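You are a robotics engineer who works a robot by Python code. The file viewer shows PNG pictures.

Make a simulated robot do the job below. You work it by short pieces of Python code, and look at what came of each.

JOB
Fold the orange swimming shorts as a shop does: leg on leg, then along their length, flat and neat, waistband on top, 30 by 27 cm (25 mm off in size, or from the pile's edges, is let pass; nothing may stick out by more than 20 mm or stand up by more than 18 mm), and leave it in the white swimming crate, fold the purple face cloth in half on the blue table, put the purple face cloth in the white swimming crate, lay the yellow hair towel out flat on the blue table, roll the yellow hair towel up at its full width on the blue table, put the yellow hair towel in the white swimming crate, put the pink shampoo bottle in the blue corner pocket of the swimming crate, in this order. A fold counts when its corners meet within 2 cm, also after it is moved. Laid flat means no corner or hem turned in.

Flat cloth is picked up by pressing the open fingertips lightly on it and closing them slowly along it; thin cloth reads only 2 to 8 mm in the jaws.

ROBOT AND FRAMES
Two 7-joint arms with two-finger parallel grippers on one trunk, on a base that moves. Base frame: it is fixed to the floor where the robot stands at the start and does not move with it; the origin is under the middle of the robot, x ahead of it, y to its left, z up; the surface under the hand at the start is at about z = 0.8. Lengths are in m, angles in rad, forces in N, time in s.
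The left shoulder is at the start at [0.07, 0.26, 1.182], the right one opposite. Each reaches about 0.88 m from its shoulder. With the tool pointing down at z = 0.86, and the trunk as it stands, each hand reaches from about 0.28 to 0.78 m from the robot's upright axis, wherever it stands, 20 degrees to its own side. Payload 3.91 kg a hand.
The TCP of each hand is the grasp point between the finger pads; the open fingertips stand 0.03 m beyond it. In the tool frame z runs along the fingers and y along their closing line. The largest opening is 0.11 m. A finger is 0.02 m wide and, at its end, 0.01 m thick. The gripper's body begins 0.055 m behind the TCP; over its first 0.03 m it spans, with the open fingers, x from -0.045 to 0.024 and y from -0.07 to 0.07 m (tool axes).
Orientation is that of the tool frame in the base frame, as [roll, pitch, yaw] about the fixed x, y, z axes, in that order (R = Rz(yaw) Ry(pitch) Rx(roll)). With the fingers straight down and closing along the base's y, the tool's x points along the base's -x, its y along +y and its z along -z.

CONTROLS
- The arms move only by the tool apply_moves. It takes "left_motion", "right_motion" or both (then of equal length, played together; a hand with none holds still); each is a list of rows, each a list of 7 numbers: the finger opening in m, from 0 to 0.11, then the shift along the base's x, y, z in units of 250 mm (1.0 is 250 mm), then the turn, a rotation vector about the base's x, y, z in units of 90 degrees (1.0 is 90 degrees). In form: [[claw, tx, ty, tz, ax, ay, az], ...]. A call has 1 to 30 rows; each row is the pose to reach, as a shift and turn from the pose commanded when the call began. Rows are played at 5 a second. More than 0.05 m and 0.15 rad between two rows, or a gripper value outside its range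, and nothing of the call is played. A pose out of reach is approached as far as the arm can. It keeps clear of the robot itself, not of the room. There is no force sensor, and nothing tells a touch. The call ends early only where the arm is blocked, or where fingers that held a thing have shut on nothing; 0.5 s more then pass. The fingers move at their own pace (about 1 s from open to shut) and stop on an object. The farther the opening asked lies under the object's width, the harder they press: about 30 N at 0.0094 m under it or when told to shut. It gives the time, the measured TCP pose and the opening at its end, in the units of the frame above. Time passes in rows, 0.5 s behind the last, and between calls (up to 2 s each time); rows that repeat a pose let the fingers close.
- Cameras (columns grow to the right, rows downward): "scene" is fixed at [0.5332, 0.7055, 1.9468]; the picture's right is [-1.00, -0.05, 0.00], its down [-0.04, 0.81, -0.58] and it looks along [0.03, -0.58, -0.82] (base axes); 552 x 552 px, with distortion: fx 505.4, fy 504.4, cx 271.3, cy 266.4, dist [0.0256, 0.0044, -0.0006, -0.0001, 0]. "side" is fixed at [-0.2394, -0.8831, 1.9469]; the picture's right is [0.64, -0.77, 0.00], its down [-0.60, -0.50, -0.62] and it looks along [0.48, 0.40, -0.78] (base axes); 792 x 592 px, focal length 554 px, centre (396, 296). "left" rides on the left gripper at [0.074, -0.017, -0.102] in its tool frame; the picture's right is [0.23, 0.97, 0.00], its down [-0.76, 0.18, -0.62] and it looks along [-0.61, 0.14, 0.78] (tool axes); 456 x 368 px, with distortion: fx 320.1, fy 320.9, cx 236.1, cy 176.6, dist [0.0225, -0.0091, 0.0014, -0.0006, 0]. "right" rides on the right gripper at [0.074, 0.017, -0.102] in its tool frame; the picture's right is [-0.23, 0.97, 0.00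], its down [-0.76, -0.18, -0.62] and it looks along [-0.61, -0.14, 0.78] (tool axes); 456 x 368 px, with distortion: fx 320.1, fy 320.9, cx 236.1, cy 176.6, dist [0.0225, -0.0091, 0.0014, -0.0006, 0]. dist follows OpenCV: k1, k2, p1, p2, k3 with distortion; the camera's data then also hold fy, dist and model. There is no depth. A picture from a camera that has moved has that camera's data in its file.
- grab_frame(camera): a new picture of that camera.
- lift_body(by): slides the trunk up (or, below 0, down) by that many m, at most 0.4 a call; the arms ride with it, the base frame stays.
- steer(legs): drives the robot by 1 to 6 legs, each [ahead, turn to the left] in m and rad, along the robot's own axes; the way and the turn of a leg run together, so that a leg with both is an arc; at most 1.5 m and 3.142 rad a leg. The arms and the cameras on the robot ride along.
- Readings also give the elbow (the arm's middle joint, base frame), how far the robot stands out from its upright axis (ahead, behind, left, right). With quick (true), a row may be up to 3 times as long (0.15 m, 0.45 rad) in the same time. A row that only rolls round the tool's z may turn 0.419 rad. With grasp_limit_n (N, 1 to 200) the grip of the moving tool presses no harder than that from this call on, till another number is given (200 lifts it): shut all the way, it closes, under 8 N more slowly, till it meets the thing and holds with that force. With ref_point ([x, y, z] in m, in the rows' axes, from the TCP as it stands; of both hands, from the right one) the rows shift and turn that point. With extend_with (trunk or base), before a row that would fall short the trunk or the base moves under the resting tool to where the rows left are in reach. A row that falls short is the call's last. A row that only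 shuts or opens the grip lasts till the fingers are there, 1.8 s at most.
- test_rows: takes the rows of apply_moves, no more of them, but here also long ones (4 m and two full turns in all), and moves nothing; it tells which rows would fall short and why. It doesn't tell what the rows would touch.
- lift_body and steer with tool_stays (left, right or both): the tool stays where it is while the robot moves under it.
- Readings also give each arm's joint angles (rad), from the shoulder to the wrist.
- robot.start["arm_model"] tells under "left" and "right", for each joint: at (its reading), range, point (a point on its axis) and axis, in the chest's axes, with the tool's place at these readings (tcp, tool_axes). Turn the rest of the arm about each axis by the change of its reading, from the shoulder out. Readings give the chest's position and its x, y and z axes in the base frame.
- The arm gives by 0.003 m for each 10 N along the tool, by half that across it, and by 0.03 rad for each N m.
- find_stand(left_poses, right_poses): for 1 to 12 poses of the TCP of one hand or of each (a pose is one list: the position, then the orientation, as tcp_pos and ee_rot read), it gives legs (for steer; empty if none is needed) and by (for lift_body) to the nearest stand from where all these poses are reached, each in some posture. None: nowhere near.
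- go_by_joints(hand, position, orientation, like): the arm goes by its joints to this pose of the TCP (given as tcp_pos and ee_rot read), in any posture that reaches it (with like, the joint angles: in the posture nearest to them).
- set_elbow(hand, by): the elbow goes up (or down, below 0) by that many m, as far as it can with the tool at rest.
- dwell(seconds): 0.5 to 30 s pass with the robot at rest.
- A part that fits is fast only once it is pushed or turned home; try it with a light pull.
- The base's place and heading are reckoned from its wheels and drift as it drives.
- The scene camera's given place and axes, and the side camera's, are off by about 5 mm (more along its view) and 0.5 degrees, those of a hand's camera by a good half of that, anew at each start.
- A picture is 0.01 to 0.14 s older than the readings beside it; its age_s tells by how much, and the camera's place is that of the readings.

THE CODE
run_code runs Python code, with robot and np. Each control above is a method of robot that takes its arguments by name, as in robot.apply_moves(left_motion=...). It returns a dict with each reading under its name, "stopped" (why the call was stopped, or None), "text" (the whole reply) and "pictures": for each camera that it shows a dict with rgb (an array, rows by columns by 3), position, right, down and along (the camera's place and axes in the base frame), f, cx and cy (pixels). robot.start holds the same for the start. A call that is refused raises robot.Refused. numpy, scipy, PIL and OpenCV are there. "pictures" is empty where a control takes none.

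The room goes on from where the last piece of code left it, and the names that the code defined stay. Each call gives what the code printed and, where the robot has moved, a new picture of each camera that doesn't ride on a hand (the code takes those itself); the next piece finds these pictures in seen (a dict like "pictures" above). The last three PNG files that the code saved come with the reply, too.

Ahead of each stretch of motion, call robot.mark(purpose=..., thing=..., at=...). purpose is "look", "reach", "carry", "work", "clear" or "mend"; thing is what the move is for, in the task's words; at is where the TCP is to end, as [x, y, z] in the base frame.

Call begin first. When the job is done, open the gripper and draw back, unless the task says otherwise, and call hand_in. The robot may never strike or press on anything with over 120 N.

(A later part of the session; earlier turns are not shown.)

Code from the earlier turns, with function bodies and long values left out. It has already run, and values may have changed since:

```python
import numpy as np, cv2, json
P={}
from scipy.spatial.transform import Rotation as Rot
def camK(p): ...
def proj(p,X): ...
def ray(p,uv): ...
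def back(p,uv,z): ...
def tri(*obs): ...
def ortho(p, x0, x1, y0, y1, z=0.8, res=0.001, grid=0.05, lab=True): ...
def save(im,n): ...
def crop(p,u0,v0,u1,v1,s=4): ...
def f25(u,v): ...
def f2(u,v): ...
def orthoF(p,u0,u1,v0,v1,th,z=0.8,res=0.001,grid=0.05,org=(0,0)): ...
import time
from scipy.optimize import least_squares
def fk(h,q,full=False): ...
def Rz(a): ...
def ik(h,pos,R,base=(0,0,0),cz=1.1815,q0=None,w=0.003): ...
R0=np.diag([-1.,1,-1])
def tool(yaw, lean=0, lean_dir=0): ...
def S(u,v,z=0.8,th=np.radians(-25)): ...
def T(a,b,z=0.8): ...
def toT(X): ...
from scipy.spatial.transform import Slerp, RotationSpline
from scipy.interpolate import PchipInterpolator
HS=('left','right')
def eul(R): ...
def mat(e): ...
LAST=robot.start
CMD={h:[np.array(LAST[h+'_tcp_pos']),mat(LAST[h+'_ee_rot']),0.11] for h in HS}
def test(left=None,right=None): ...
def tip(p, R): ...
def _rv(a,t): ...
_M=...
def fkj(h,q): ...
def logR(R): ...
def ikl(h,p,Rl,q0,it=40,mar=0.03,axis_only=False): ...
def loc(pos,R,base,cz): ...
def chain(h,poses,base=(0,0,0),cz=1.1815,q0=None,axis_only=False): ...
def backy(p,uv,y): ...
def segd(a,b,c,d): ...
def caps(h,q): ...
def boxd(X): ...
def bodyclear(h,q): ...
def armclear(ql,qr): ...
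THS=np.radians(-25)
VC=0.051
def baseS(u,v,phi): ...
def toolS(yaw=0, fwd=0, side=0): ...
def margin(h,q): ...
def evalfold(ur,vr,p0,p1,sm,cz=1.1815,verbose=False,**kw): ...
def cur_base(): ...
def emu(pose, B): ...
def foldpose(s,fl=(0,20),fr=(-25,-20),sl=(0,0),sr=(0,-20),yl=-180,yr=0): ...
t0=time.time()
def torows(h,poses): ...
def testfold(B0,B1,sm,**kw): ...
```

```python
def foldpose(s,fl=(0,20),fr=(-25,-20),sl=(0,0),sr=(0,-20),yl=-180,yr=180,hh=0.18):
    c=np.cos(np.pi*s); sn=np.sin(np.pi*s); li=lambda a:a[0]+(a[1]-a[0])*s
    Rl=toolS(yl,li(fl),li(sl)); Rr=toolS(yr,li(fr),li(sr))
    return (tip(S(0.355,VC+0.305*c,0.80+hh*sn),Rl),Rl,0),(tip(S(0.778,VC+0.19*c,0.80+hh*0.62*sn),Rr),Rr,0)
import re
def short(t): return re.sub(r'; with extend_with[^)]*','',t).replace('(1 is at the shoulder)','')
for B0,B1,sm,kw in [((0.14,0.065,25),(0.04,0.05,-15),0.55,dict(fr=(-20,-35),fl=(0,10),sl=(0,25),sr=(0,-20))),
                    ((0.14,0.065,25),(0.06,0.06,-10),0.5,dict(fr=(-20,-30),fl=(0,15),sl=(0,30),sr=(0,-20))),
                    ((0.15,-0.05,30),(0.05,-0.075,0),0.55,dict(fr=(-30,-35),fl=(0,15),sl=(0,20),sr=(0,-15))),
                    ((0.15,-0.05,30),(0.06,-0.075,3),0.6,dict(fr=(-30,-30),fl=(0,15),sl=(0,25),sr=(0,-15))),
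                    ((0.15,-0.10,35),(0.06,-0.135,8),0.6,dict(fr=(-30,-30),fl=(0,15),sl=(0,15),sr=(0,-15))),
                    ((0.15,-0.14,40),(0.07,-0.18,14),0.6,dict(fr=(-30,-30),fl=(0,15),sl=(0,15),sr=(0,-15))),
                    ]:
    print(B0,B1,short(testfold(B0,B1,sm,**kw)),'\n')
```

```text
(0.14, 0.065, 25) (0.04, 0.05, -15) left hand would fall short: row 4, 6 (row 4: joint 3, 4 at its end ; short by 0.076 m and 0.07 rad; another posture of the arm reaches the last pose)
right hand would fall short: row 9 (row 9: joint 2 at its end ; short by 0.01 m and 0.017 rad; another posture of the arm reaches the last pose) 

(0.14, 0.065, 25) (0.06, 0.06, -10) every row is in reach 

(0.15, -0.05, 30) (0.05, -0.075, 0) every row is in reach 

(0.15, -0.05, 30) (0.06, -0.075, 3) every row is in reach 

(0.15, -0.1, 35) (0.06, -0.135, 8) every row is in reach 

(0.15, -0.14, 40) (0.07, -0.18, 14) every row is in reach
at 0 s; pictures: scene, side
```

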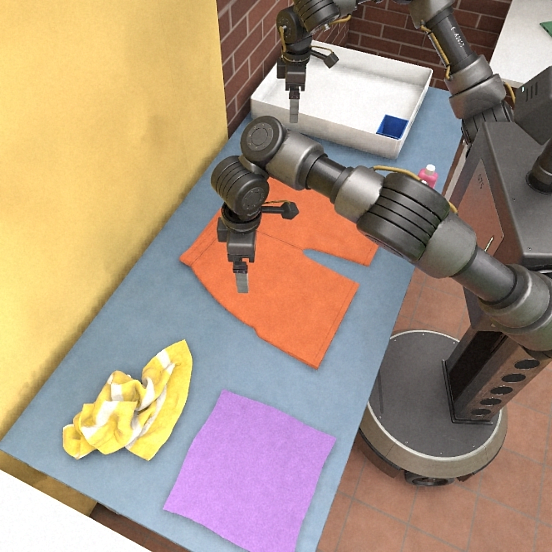

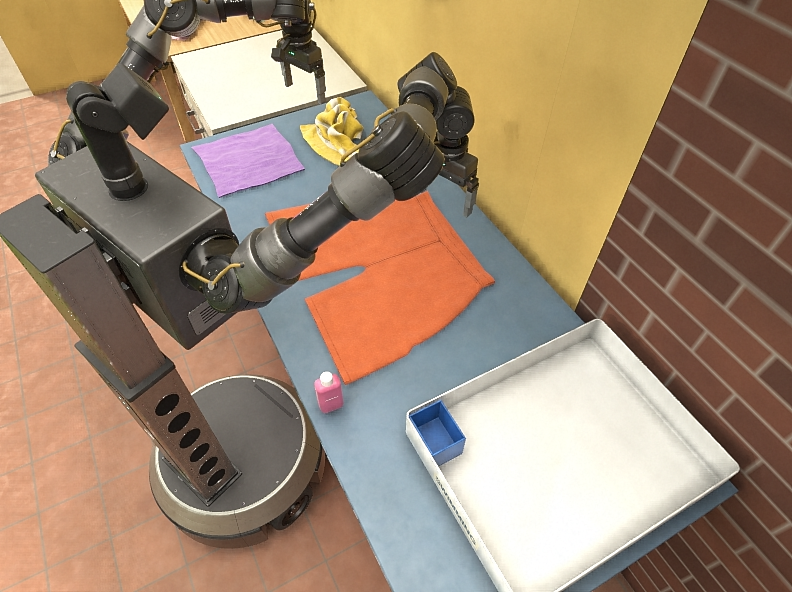

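```python
from scipy.interpolate import CubicSpline
def upd(r,resync=()):
    global LAST
    LAST=r
    for h in resync: CMD[h][0]=np.array(r[h+'_tcp_pos']); CMD[h][1]=mat(r[h+'_ee_rot'])
def tipof(h,r=None):
    r=r or LAST; return np.array(r[h+'_tcp_pos'])+0.03*mat(r[h+'_ee_rot'])[:,2]
def toS(X,th=None):
    th=THS if th is None else th
    X=np.asarray(X,float); return np.stack([X[...,0]*np.cos(th)+X[...,1]*np.sin(th),-X[...,0]*np.sin(th)+X[...,1]*np.cos(th),X[...,2]],-1)
def status():
    r=LAST; print('t',r['t'],'stopped',r['stopped'],'base',r['robot x, y, heading'],'chest z',r['chest position'][2])
    for h in HS:
        print(' ',h,'tcp',r[h+'_tcp_pos'],'err mm',((np.array(r[h+'_tcp_pos'])-CMD[h][0])*1000).round(1),'rot err',logR(mat(r[h+'_ee_rot'])@CMD[h][1].T).round(3),'w',r[h+'_width'],'q',r[h+'_joint angles'])
def plan(left=None,right=None,v=0.04,w=0.13,dw=0.03,ease=2.0,nmin=1):
    # keys: lists of (tcp, R, opening) of equal length; a smooth path from the commanded pose through them
    keys={h:[tuple(CMD[h])]+list(k) for h,k in (('left',left),('right',right)) if k}
    n=len(next(iter(keys.values())))
    seg=np.zeros(n-1)
    for h,k in keys.items():
        assert len(k)==n
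        for i in range(n-1):
            seg[i]=max(seg[i],np.linalg.norm(np.array(k[i+1][0])-k[i][0])/v,np.linalg.norm(logR(k[i+1][1]@k[i][1].T))/w,abs(k[i+1][2]-k[i][2])/dw,1e-3)
    tk=np.r_[0,np.cumsum(seg)]; tt=np.linspace(0,tk[-1],600); F={}; ds=np.zeros(599)
    for h,k in keys.items():
        F[h]=(PchipInterpolator(tk,np.array([a[0] for a in k])),Slerp(tk,Rot.from_matrix(np.array([a[1] for a in k]))),np.array([a[2] for a in k]))
        p=F[h][0](tt); Rs=F[h][1](tt); o=np.interp(tt,tk,F[h][2])
        ds=np.maximum.reduce([ds,np.linalg.norm(np.diff(p,axis=0),axis=1)/v,(Rs[1:]*Rs[:-1].inv()).magnitude()/w,np.abs(np.diff(o))/dw])
    s=np.r_[0,np.cumsum(ds+1e-9)]; N=max(nmin,int(np.ceil(s[-1]+ease-1e-6)))
    k=np.arange(N)+0.5; sp=np.minimum(1,np.minimum(k,N-k)/max(ease,1e-3)); u=np.cumsum(sp)/sp.sum()
    ts=np.clip(np.interp(u*s[-1],s,tt),0,tk[-1])
    return {h:[(F[h][0](t),F[h][1](t).as_matrix(),float(np.interp(t,tk,F[h][2]))) for t in ts] for h in keys}
def check(pl):
    n=len(next(iter(pl.values()))); idx=np.unique(np.linspace(0,n-1,min(n,30)).round().astype(int))
    t=short(test(**{h:[pl[h][i] for i in idx] for h in pl})['text']); print(n,'rows:',t); return 'every row' in t
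def play(pl,hold=0,**kw):
    pl={h:list(v)+[v[-1]]*hold for h,v in pl.items()}
    n=len(next(iter(pl.values())))
    for i in range(0,n,30):
        r=robot.apply_moves(**{h+'_motion':torows(h,pl[h][i:i+30]) for h in pl},**kw)
        for h in pl: CMD[h]=list(pl[h][i:i+30][-1])
        upd(r)
        if r['stopped']:
            print('STOPPED',r['text']); status(); upd(r,resync=list(pl)); return False
    status(); return True
def go(left=None,right=None,hold=0,chk=True,limit=None,**kw):
    pl=plan(left,right,**kw)
    if chk and not check(pl): print('not played'); return False
    return play(pl,hold,**({'grasp_limit_n':limit} if limit else {}))
def drive(legs,**kw):
    r=robot.steer(legs=[[float(a),float(b)] for a,b in legs],**kw); upd(r,resync=HS); print(r['text'] if r['stopped'] else ''); status(); return r
PICS=[]
def snap(*cs):
    o={}
    for c in cs:
        o[c]=robot.grab_frame(camera=c)['pictures'][c]; o[c]['name']=c; o[c]['t']=LAST['t']; PICS.append(o[c])
    return o
def big(*ps,s=2): return np.hstack([cv2.resize(np.ascontiguousarray(p['rgb']),None,fx=s,fy=s,interpolation=cv2.INTER_CUBIC) for p in ps])
def wrap(a): return (a+np.pi)%(2*np.pi)-np.pi
B=baseS(0.15,-0.10,35); C=cur_base()
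d=np.array(B[:2])-C[:2]; az=np.arctan2(d[1],d[0])
robot.mark(purpose='reach',thing='orange swimming shorts',at=list(map(float,S(0.355,0.36,0.83))))
r=drive([[0,wrap(az-C[2])],[np.linalg.norm(d),0],[0,wrap(B[2]-az)]])
print(B,r['text'])
Q1=snap('left','right'); save(big(Q1['left'],Q1['right']),'hands.png')
```

```text
t 7.2 stopped None base [0.0923, -0.1528, 0.146] chest z 1.1815
  left tcp [0.6751, 0.068, 1.1765] err mm [0. 0. 0.] rot err [0. 0. 0.] w 0.11 q [2.285, -0.016, -2.314, 1.049, -1.349, 0.972, 2.464]
  right tcp [0.6659, -0.4545, 1.1632] err mm [0. 0. 0.] rot err [0. 0. 0.] w 0.11 q [2.503, 0.597, -2.423, 1.583, -1.358, 0.724, 2.306]
(np.float64(0.09368434188142752), np.float64(-0.15402351796476993), np.float64(0.17453292519943292)) t: 7.2
left_tcp_pos: [0.6751, 0.068, 1.1765]
left_ee_rot: [3.142, 0.0, -2.995]
left_width: 0.11
left_joint angles: [2.285, -0.016, -2.314, 1.049, -1.349, 0.972, 2.464]
left_elbow: [0.425, 0.132, 1.413]
right_tcp_pos: [0.6659, -0.4545, 1.1632]
right_ee_rot: [3.142, -0.002, -2.995]
right_width: 0.11
right_joint angles: [2.503, 0.597, -2.423, 1.583, -1.358, 0.724, 2.306]
right_elbow: [0.439, -0.561, 1.428]
trunk travel left (down, up): [-0.692, 0.248]
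robot x, y, heading: [0.0923, -0.1528, 0.146]
stands out: [0.66, 0.28, 0.33, 0.54]
chest position: [0.0934, -0.1518, 1.1815]
chest axes: [[0.9893, 0.1462, -0.0001], [-0.1462, 0.9893, 0.0006], [0.0002, -0.0006, 1.0]]
at 7 s; pictures: scene, side, hands.png
```

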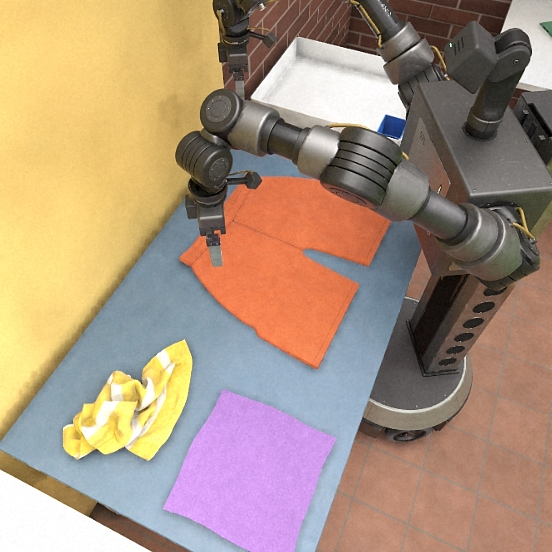

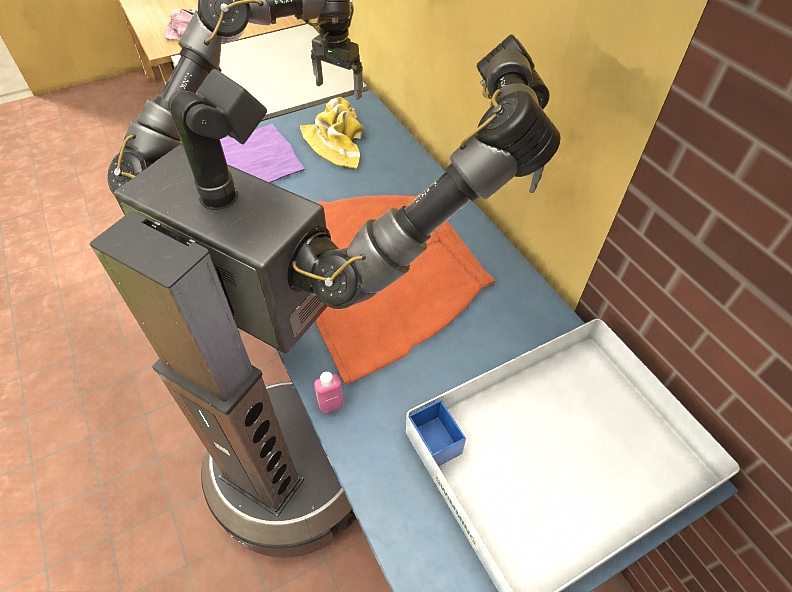

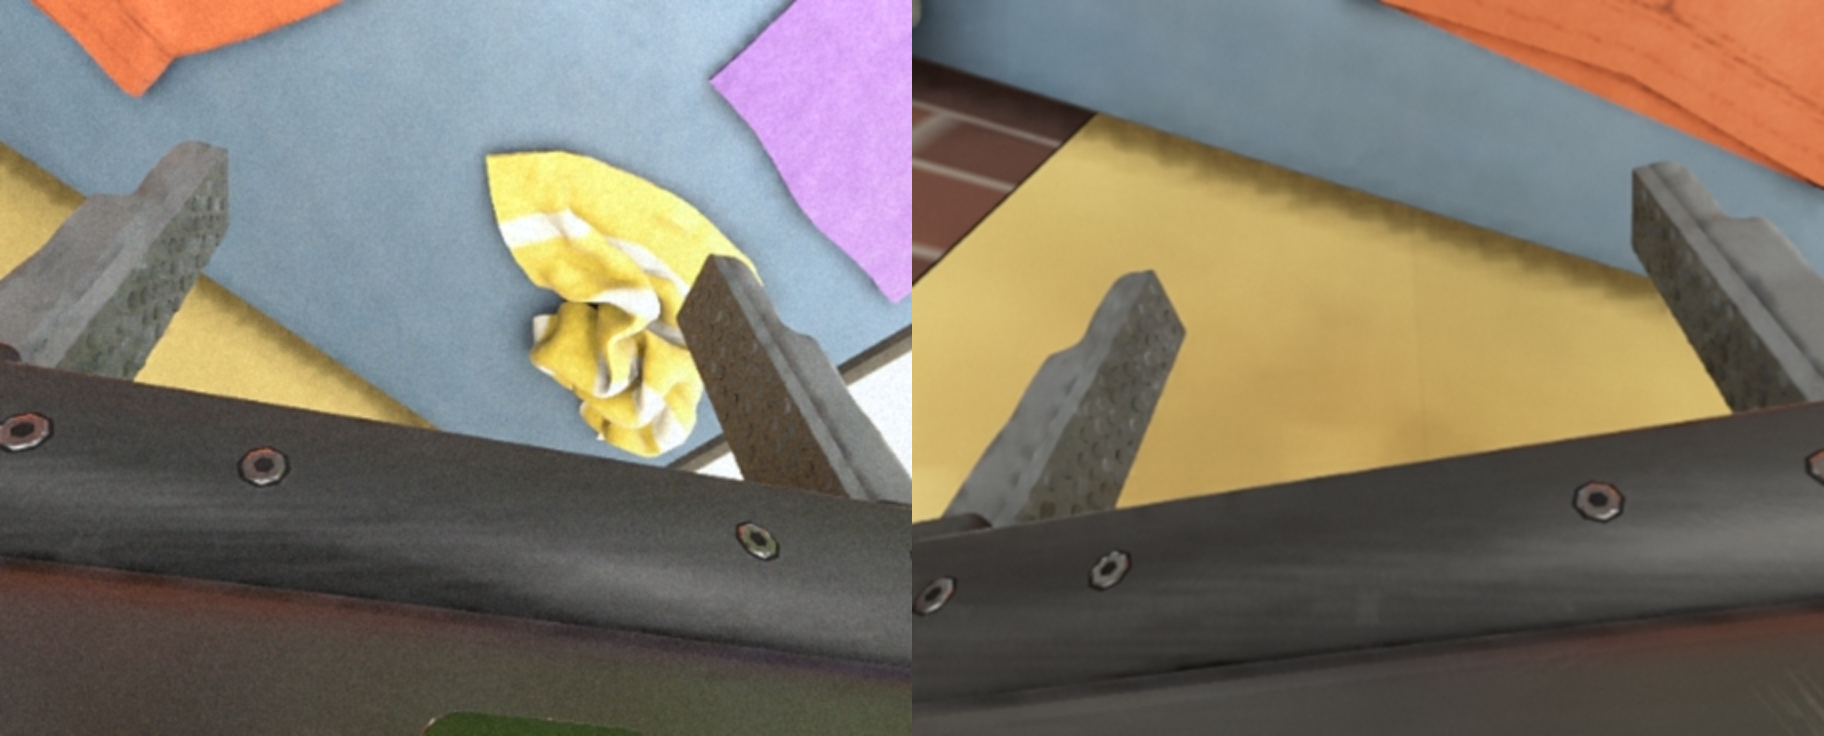

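```python
def K(p,R,w): return (tip(p,R),R,w)
yl0=np.degrees(0.146)+25
L=[];Rr=[]
pl0=toS(tipof('left')); pr0=toS(tipof('right')); print(pl0,pr0)
for k in (0.25,0.5,0.75,1.0):
    L.append(K(S(*(pl0+(np.array([0.355,0.36,0.875])-pl0)*k)),toolS(yl0+(-180-yl0)*k),0.11-0.06*k))
    pr=pr0+(np.array([0.745,0.24,0.865])-pr0)*k; pr[0]-=0.04*np.sin(np.pi*k)
    Rr.append(K(S(*pr),toolS(yl0+(180-yl0)*k,-30*k),0.11-0.06*k))
pl=plan(L,Rr,w=0.142,ease=1.8)
if check(pl):
    robot.mark(purpose='reach',thing='orange swimming shorts',at=list(map(float,L[-1][0])))
    play(pl)
    Q2=snap('left','right'); save(big(Q2['left'],Q2['right']),'hands.png')
    ims=[orthoF(Q2['left'],0.25,0.55,0.2,0.5,THS,z=0.805,res=0.0005,grid=0.02),orthoF(Q2['right'],0.6,0.9,0.1,0.4,THS,z=0.805,res=0.0005,grid=0.02)]
    save(np.hstack([i[:600,:600] for i in ims]),'o1.png')
```

```text
[0.583 0.347 1.147] [ 0.796 -0.131  1.133]
29 rows: every row is in reach
t 13.4 stopped None base [0.0923, -0.1528, 0.146] chest z 1.1814
  left tcp [0.4739, 0.1765, 0.9047] err mm [ 0.   0.3 -0.3] rot err [-0.001  0.001  0.   ] w 0.0504 q [1.951, 0.651, -2.206, 2.215, -1.075, 0.014, -0.682]
  right tcp [0.7632, -0.0907, 0.8913] err mm [0.2 0.3 0.3] rot err [-0.003  0.005  0.001] w 0.051 q [1.702, -0.269, -2.227, 0.935, -1.21, -0.002, 0.267]
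at 13 s; pictures: scene, side, hands.png, o1.png
```

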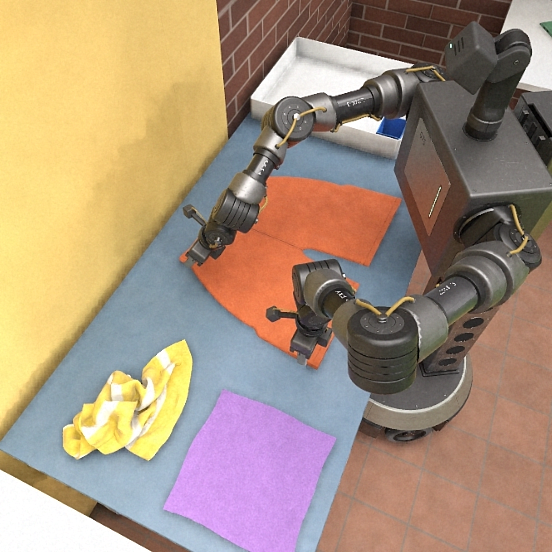

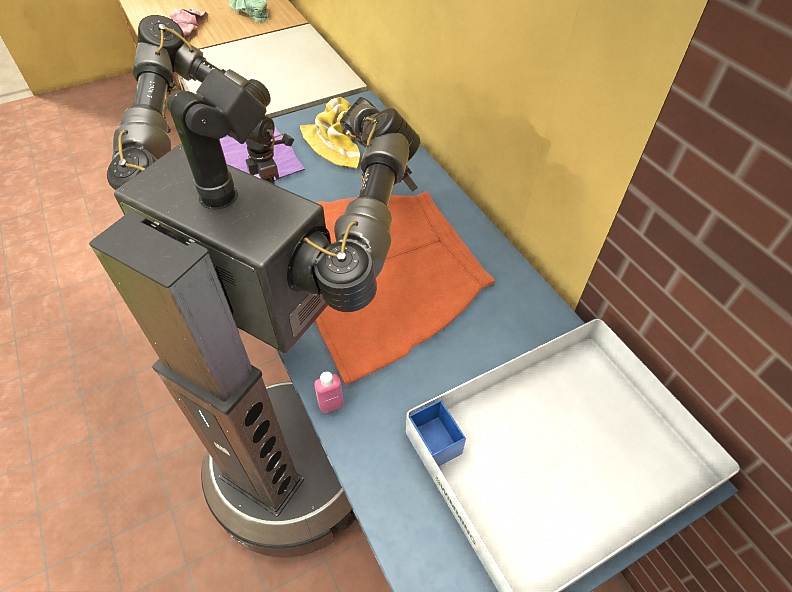

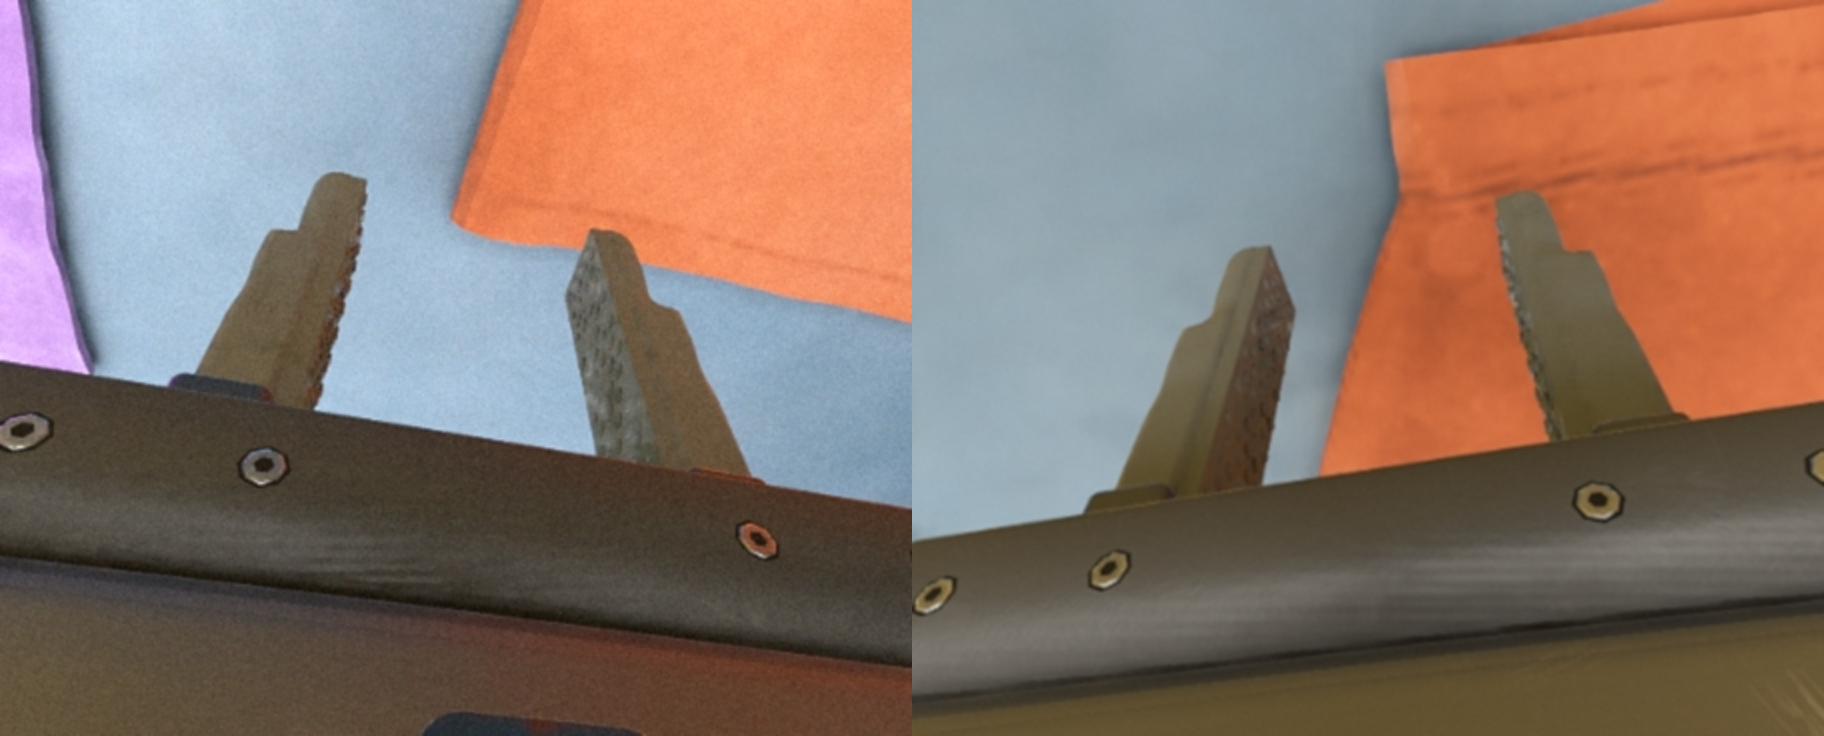

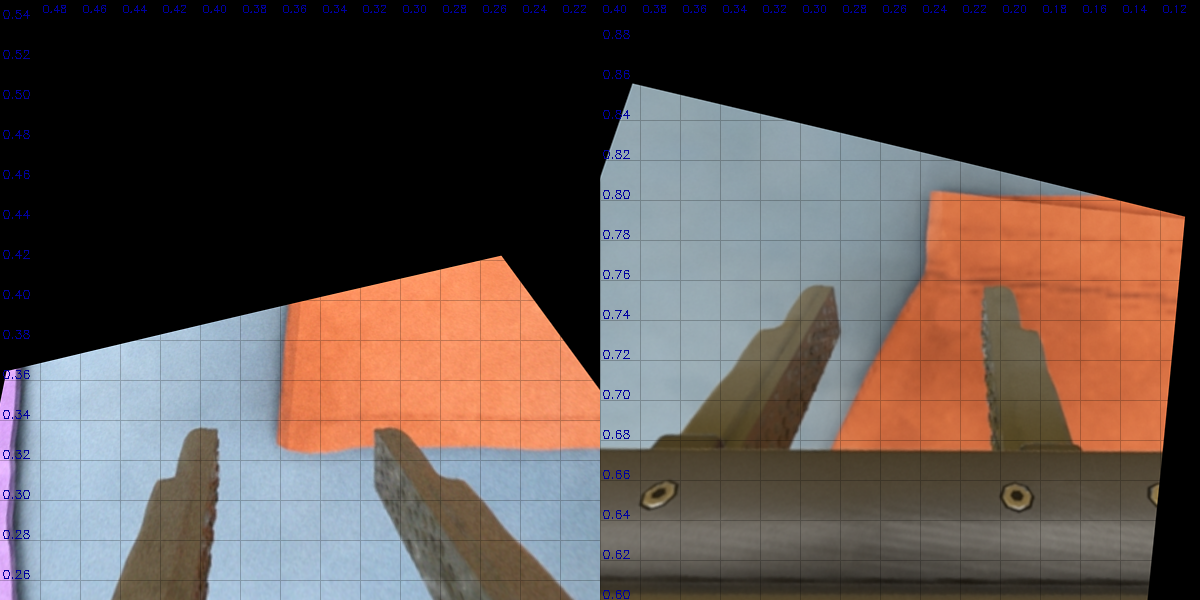

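```python
def handcam_tool(h):
    sg=-1 if h=='left' else 1
    p=P[h]; Rt=mat(robot.start[h+'_ee_rot']); t=np.array(robot.start[h+'_tcp_pos'])
    q=dict(p); q['position']=Rt.T@(p['position']-t)
    for k in('right','down','along'): q[k]=Rt.T@p[k]
    return q
HC={h:handcam_tool(h) for h in HS}
for h in HS:
    print(h,HC[h]['position'])
    for w in (0.11,0.0504 if h=='left' else 0.051):
        X=np.array([[x,y*w/2,0.03] for y in(-1,1) for x in (0.01,-0.01)])
        print(w,((proj(HC[h],X)+.5)*2-.5).round(1).tolist())
ims=[]
for h in HS:
    row=[]
    for pic,w in ((P[h],0.11),(Q2[h],0.0505)):
        for y in (-1,1):
            X=np.array([[x,y*w/2,0.03] for x in (0.01,-0.01)]); uv=proj(HC[h],X); c=uv.mean(0).round().astype(int)
            im=crop(pic,c[0]-30,c[1]-30,c[0]+30,c[1]+30,7)
            for a in uv: cv2.circle(im,tuple(((a-(c-30)+.5)*7-.5).round().astype(int).tolist()),3,(255,0,0),-1)
            row.append(im)
    ims.append(np.hstack(row))
save(np.vstack(ims),'c1.png')
print('waist corner',[ (toS(X),r) for X,r in [tri((Q2['right'],f2(1386-912,61)),(Q1['left'],f2(137,97)))]])
print('purple far right',[ (toS(X),r) for X,r in [tri((P['left'],f2(616,115)),(Q1['left'],f2(710,79)))]])
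print('hem corner',[ (toS(X),r) for X,r in [tri((Q2['left'],f2(452,217)),(P['scene'],f25(795,921)))]])
```

```text
left [ 0.073 -0.017 -0.103]
0.11 [[233.0, 160.0], [233.1, 241.7], [708.5, 262.7], [673.3, 328.9]]
0.0504 [[372.6, 190.4], [361.6, 267.2], [589.5, 237.2], [562.5, 307.0]]
right [ 0.073  0.017 -0.103]
0.11 [[239.8, 261.8], [275.0, 328.2], [716.9, 159.5], [716.5, 241.3]]
0.051 [[358.1, 236.6], [385.1, 306.6], [578.3, 189.4], [588.9, 266.5]]
waist corner [(array([0.804, 0.233, 0.807]), [0.0010093894320196675, 0.0010093894320199813])]
purple far right [(array([0.498, 0.521, 0.767]), [0.0017811782078865942, 0.0017811782078865216])]
hem corner [(array([0.323, 0.36 , 0.794]), [0.00040901203093937264, 0.00040901203093921885])]
at 13 s; pictures: c1.png
```

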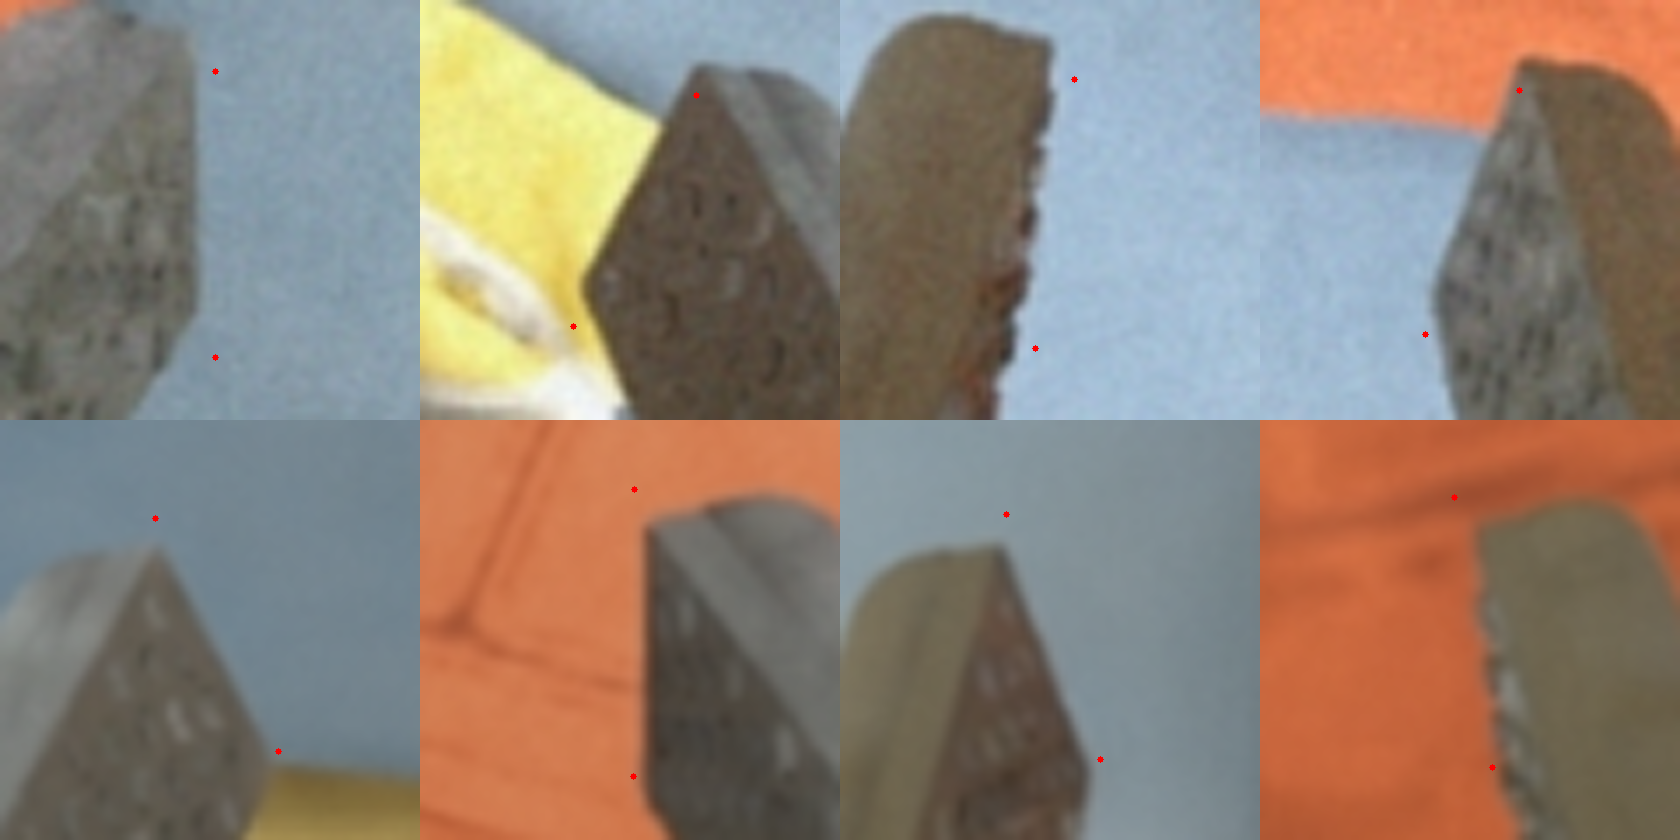

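```python
D={'left':[(0.11,-1,.01,(-22,-36)),(0.11,-1,-.01,(-18,-42)),(0.11,1,.01,(4,-32)),(0.11,1,-.01,(9,-41)),(0.0505,-1,.01,(-22,-37)),(0.0505,1,.01,(3,-33)),(0.0505,1,-.01,(9,-42))],
   'right':[(0.11,-1,.01,(5,27)),(0.11,-1,-.01,(-6,19)),(0.11,1,.01,(14,38)),(0.11,1,-.01,(12,24)),(0.0505,-1,.01,(-5,30)),(0.0505,-1,-.01,(-10,16)),(0.0505,1,.01,(20,28))]}
def perturb(p,x):
    # x: shift and turn in the camera's own axes
    R=np.array([p['right'],p['down'],p['along']]); q=dict(p)
    q['position']=np.array(p['position'])+R.T@x[:3]; R2=Rot.from_rotvec(x[3:6]).as_matrix().T@R
    q['right'],q['down'],q['along']=R2; return q
def resH(x):
    o=[]
    for i,h in enumerate(HS):
        c=perturb(HC[h],x[6*i:6*i+6])
        for w,y,xx,d in D[h]:
            obs=proj(HC[h],np.array([xx,y*w/2,0.03]))+np.array(d)/7
            o+=list((proj(c,np.array([np.sign(xx)*x[13],y*(w/2+x[12]),0.03]))-obs)/0.5)
        o+=list(x[6*i:6*i+3]/0.002)+list(x[6*i+3:6*i+6]/0.004)
    return np.array(o+[x[12]/0.002,(x[13]-0.01)/0.002])
sol=least_squares(resH,np.r_[np.zeros(13),0.01]); print(sol.x*1000,np.abs(sol.fun).max())
CAL={'left':sol.x[:6],'right':sol.x[6:12],'scene':np.zeros(6),'side':np.zeros(6)}
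def cal(p,n=None): return perturb(p,CAL[n or p['name']])
for c in P: P[c]['name']=c
l2=cal(Q2['left']); r2=cal(Q2['right'])
print('hem corner',toS(back(l2,f2(452,217),0.803)),'waist corner',toS(back(r2,f2(1386-912,61),0.805)), 'waist seam',toS(back(r2,f2(1400-912,197),0.805)))
X,r=tri((r2,f2(1386-912,61)),(cal(Q1['left']),f2(137,97))); print(toS(X),r)
ims=[orthoF(c,0.25,0.9,-0.35,0.45,THS,z=0.805,res=0.001) for c in [seen['scene'],seen['side'],cal(P['right']),cal(P['left'])]]
save(np.vstack([np.hstack(ims[:2]),np.hstack(ims[2:])]),'o1.png')
```

```text
[ 0.453  2.355 -0.51  -1.983 -0.955  3.246 -0.325 -1.239 -1.397  1.189  0.512 -4.199  0.983  9.646] 1.1773346487076142
hem corner [0.325 0.36  0.803] waist corner [0.807 0.234 0.805] waist seam [0.765 0.238 0.805]
[0.807 0.234 0.804] [0.0005812706438185558, 0.0005812706438185226]
at 13 s; pictures: o1.png
```

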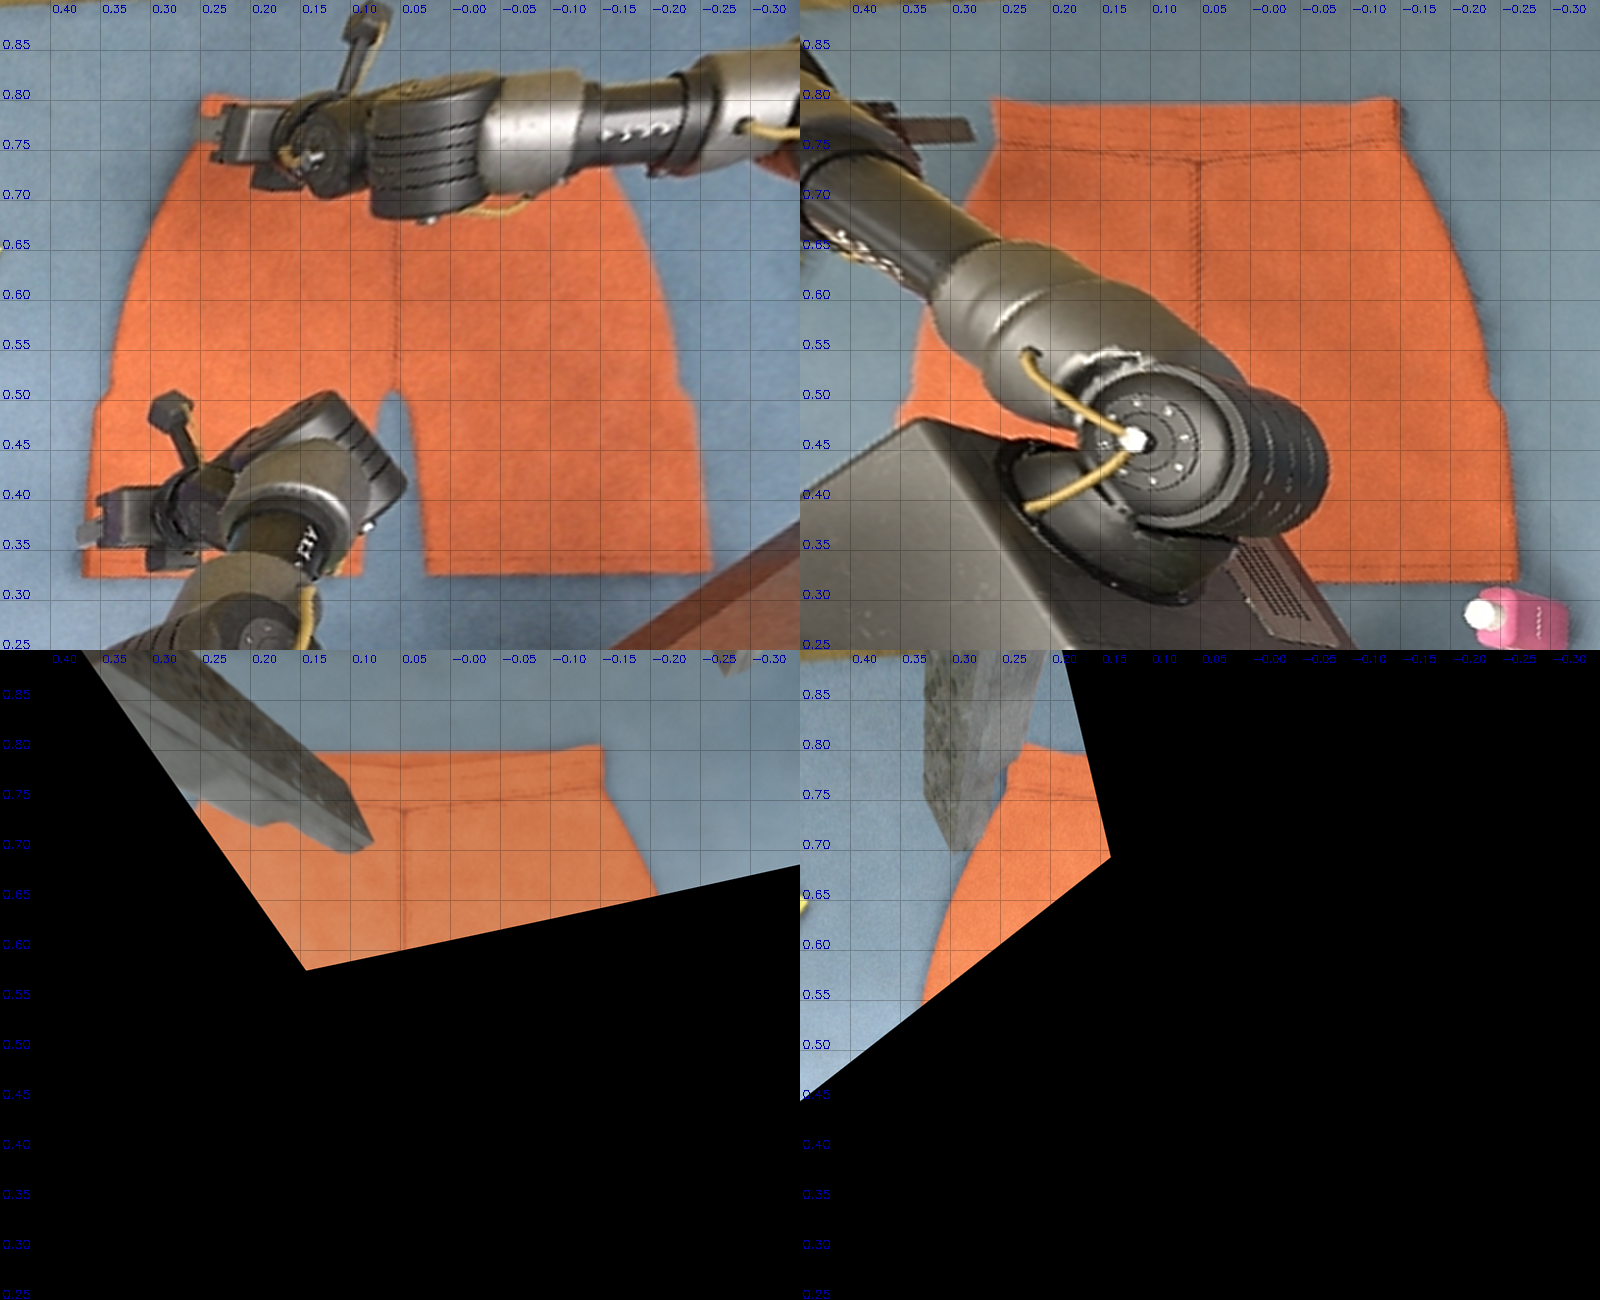

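```python
RL=toolS(-180,0,4); RR=toolS(180,-30,4)
gl=np.array([0.352,0.359+0.006-0.025,0.802]); gr=np.array([0.788,0.236+0.006-0.025,0.807])
robot.mark(purpose='reach',thing='orange swimming shorts',at=list(map(float,tip(S(*gl),RL))))
ok=go([K(S(*(gl+[0,0,0.02])),RL,0.05),K(S(*gl),RL,0.05)],[K(S(*(gr+[-0.004,0,0.02])),RR,0.05),K(S(*gr),RR,0.05)],v=0.018,ease=2.5)
Q3=snap('left','right'); save(big(Q3['left'],Q3['right']),'hands.png')
```

```text
8 rows: every row is in reach
t 15.2 stopped None base [0.0923, -0.1529, 0.146] chest z 1.1814
  left tcp [0.4632, 0.1616, 0.8324] err mm [-0.4  0.3  0.5] rot err [0.005 0.002 0.001] w 0.0505 q [1.717, 0.658, -2.159, 2.14, -1.037, -0.11, -0.75]
  right tcp [0.7933, -0.1279, 0.8339] err mm [0.1 0.2 1. ] rot err [ 0.004  0.002 -0.   ] w 0.051 q [1.517, -0.281, -2.234, 0.611, -1.201, -0.035, 0.037]
at 15 s; pictures: scene, side, hands.png
```

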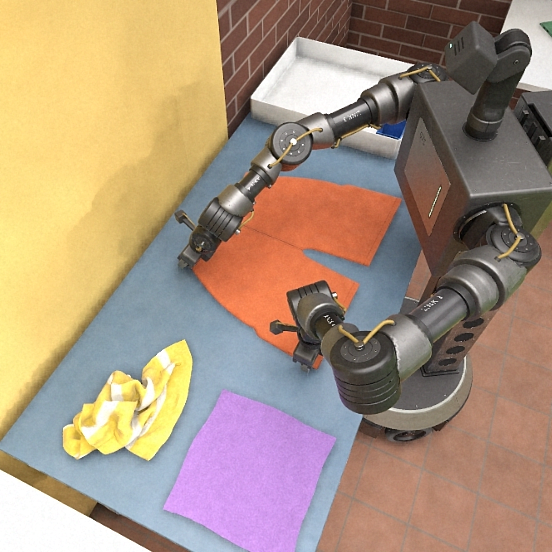

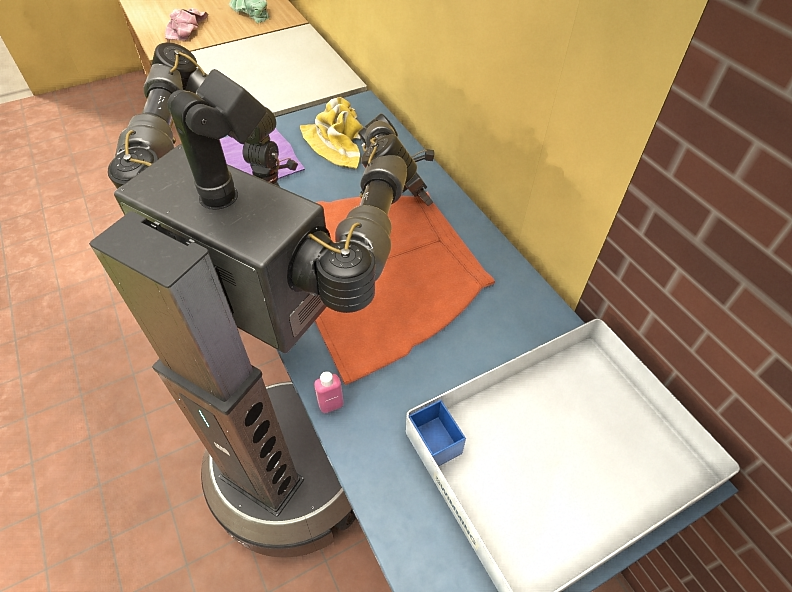

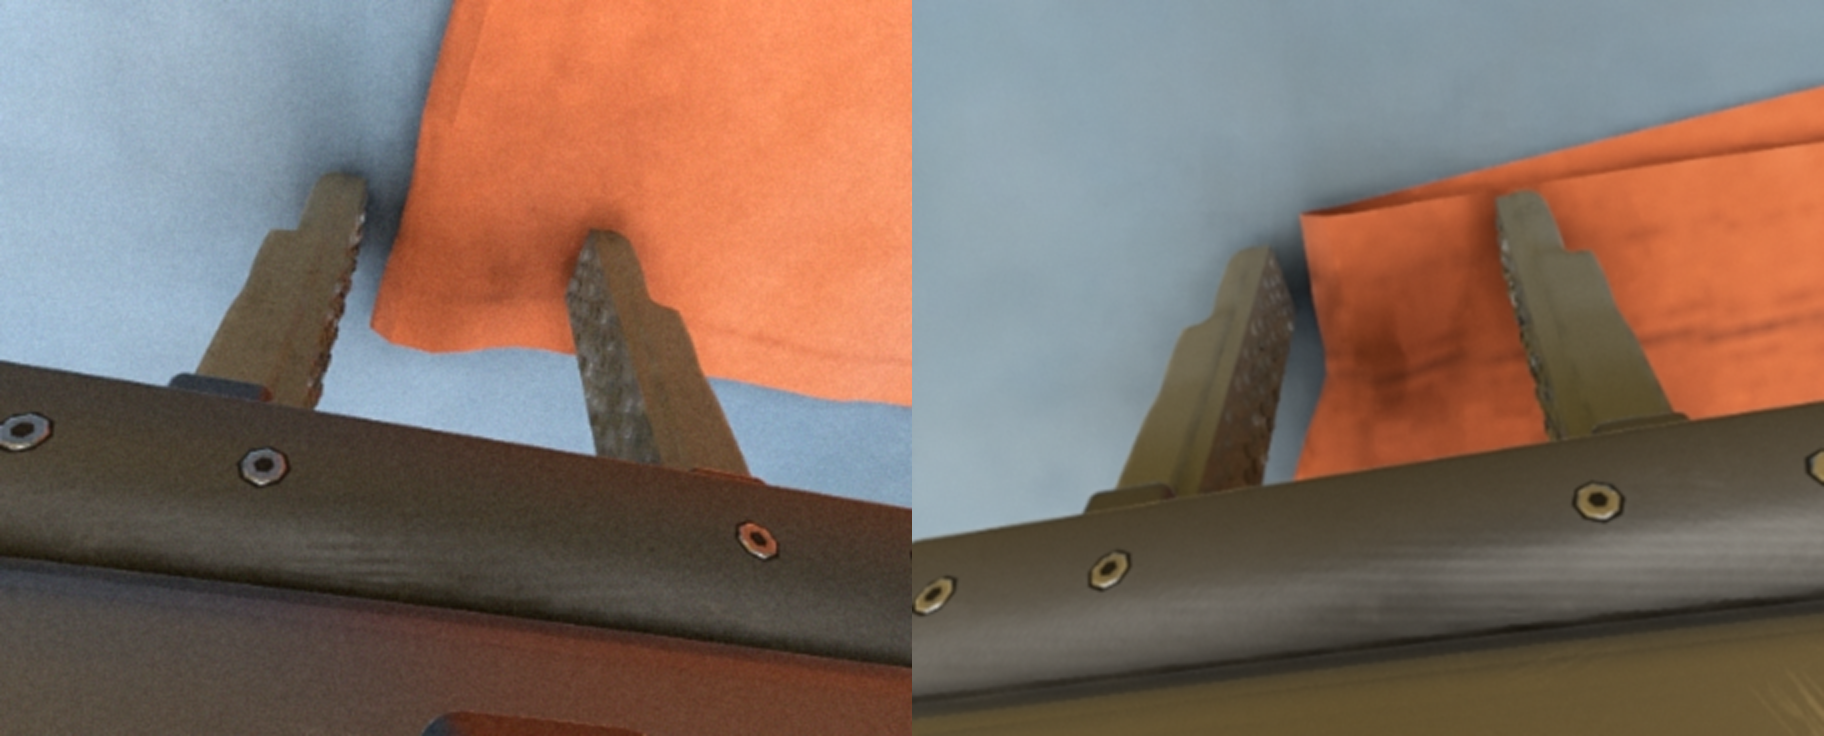

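```python
def closerows(g,R,dirv,w0,frac=0.8,dz=-0.0025,step=0.004,wend=0.014):
    # g: fingertip centre (base), dirv: unit vector from the outer finger toward the inner one
    ws=list(np.arange(w0-step,wend-1e-6,-step))+[0.0,0.0]
    o=[]
    for i,w in enumerate(ws):
        we=max(w,0.008); k=(w0-we)/(w0-0.008)
        o.append(K(np.array(g)+np.array(dirv)*frac*(w0-we)/2+[0,0,dz*min(1,0.4+k)],R,w))
    return o
dv=S(0,-1,0)
robot.mark(purpose='reach',thing='orange swimming shorts',at=list(map(float,tip(S(*gl)+dv*0.017,RL))))
play({'left':closerows(S(*gl),RL,dv,0.05),'right':closerows(S(*gr),RR,dv,0.05)})
Q4=snap('left','right'); save(big(Q4['left'],Q4['right']),'hands.png')
```

```text
t 17.7 stopped None base [0.0923, -0.1528, 0.146] chest z 1.1825
  left tcp [0.4569, 0.1467, 0.832] err mm [0.4 0.6 2.6] rot err [-0.005 -0.002  0.001] w 0.0079 q [1.703, 0.632, -2.147, 2.166, -1.035, -0.134, -0.702]
  right tcp [0.785, -0.1413, 0.8333] err mm [-1.1  2.1  2.9] rot err [ 0.003 -0.005  0.004] w 0.0081 q [1.525, -0.195, -2.131, 0.763, -1.234, -0.166, 0.068]
at 18 s; pictures: scene, side, hands.png
```

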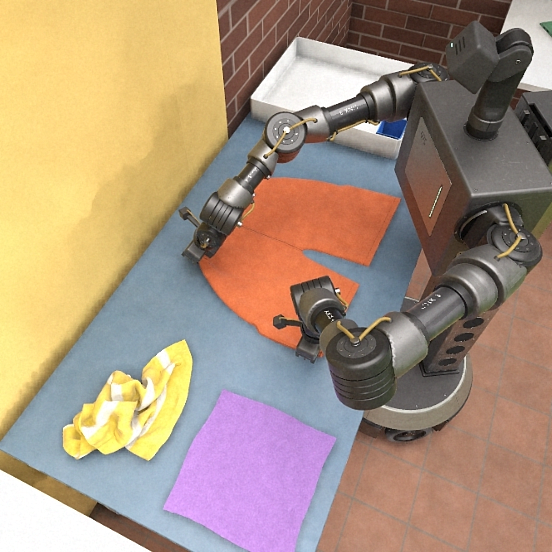

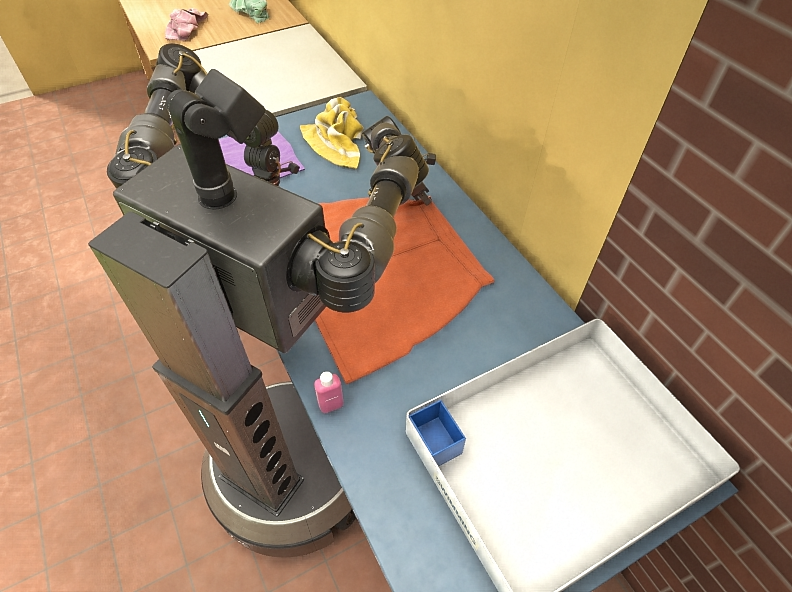

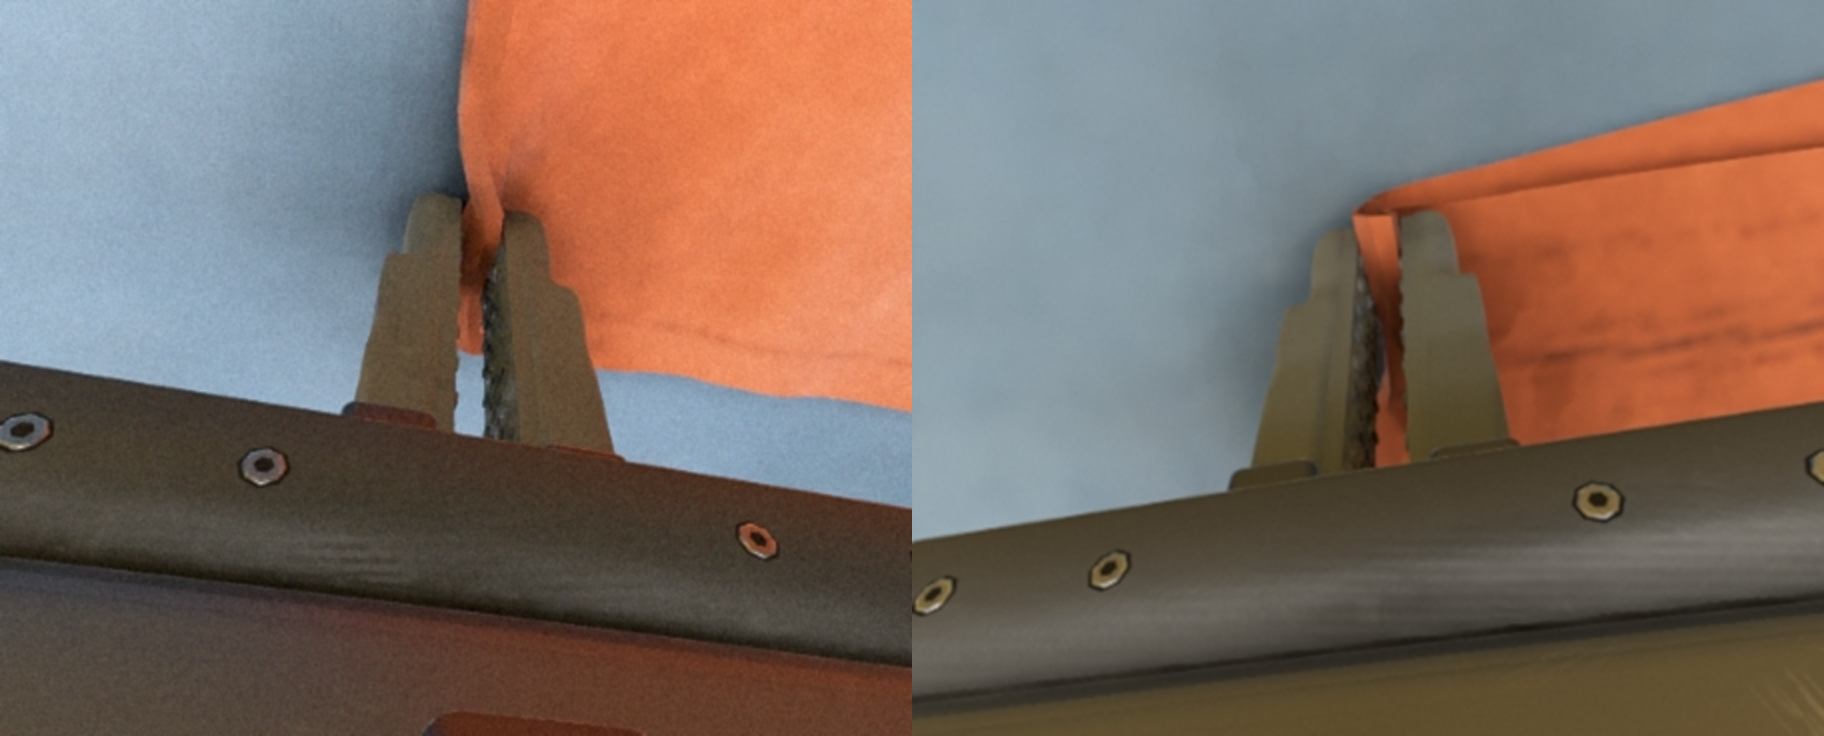

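```python
def fold1(s,vcl=0.043,vcr=0.036,du=(0,0)):
    c=np.cos(np.pi*s); sn=np.sin(np.pi*s)
    rl=0.280 if c>0 else 0.272; rr=0.164 if c>0 else 0.156
    Rl=toolS(-180,15*s,4+6*s); Rr=toolS(180,-30,4-24*s)
    return K(S(0.352+du[0],vcl+rl*c,0.802+0.012*s+0.20*sn),Rl,0.0),K(S(0.788+du[1],vcr+rr*c,0.807+0.012*s+0.11*sn),Rr,0.0)
ks=[fold1(s) for s in np.linspace(0.06,0.58,8)]
pl=plan([k[0] for k in ks],[k[1] for k in ks],v=0.028,ease=3)
# whole rest, with the base's move emulated
C=cur_base(); leg=(-0.095,-0.44)
def arc(C,d,a): 
    ch=d*(np.sinc(a/2/np.pi)); return (C[0]+ch*np.cos(C[2]+a/2),C[1]+ch*np.sin(C[2]+a/2),C[2]+a)
seq=[(s,C) for s in np.linspace(0.1,0.58,6)]+[(0.58,arc(C,leg[0]*k,leg[1]*k)) for k in(.25,.5,.75,1)]+[(s,arc(C,*leg)) for s in np.linspace(0.66,1,6)]
L=[emu(fold1(s)[0],B) for s,B in seq]; Rr=[emu(fold1(s)[1],B) for s,B in seq]
t=short(test(L,Rr)['text']); print(t)
if 'every row' in t and check(pl):
    robot.mark(purpose='work',thing='orange swimming shorts',at=list(map(float,fold1(1)[0][0])))
    play(pl)
    Q5=snap('left','right'); save(big(Q5['left'],Q5['right']),'hands.png')
```

```text
every row is in reach
20 rows: every row is in reach
t 22.0 stopped None base [0.0923, -0.1528, 0.146] chest z 1.1813
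  left tcp [0.314, -0.1696, 1.0319] err mm [-0.3 -0.1 -0.2] rot err [ 0.     0.    -0.002] w 0.0032 q [2.154, -0.188, -1.606, 2.244, -0.89, 0.435, 0.44]
  right tcp [0.6974, -0.3336, 0.9464] err mm [-0.   0.4  0.3] rot err [-0.003  0.001 -0.   ] w 0.0079 q [1.878, 0.578, -2.046, 2.014, -1.236, -0.442, 0.368]
at 22 s; pictures: scene, side, hands.png
```

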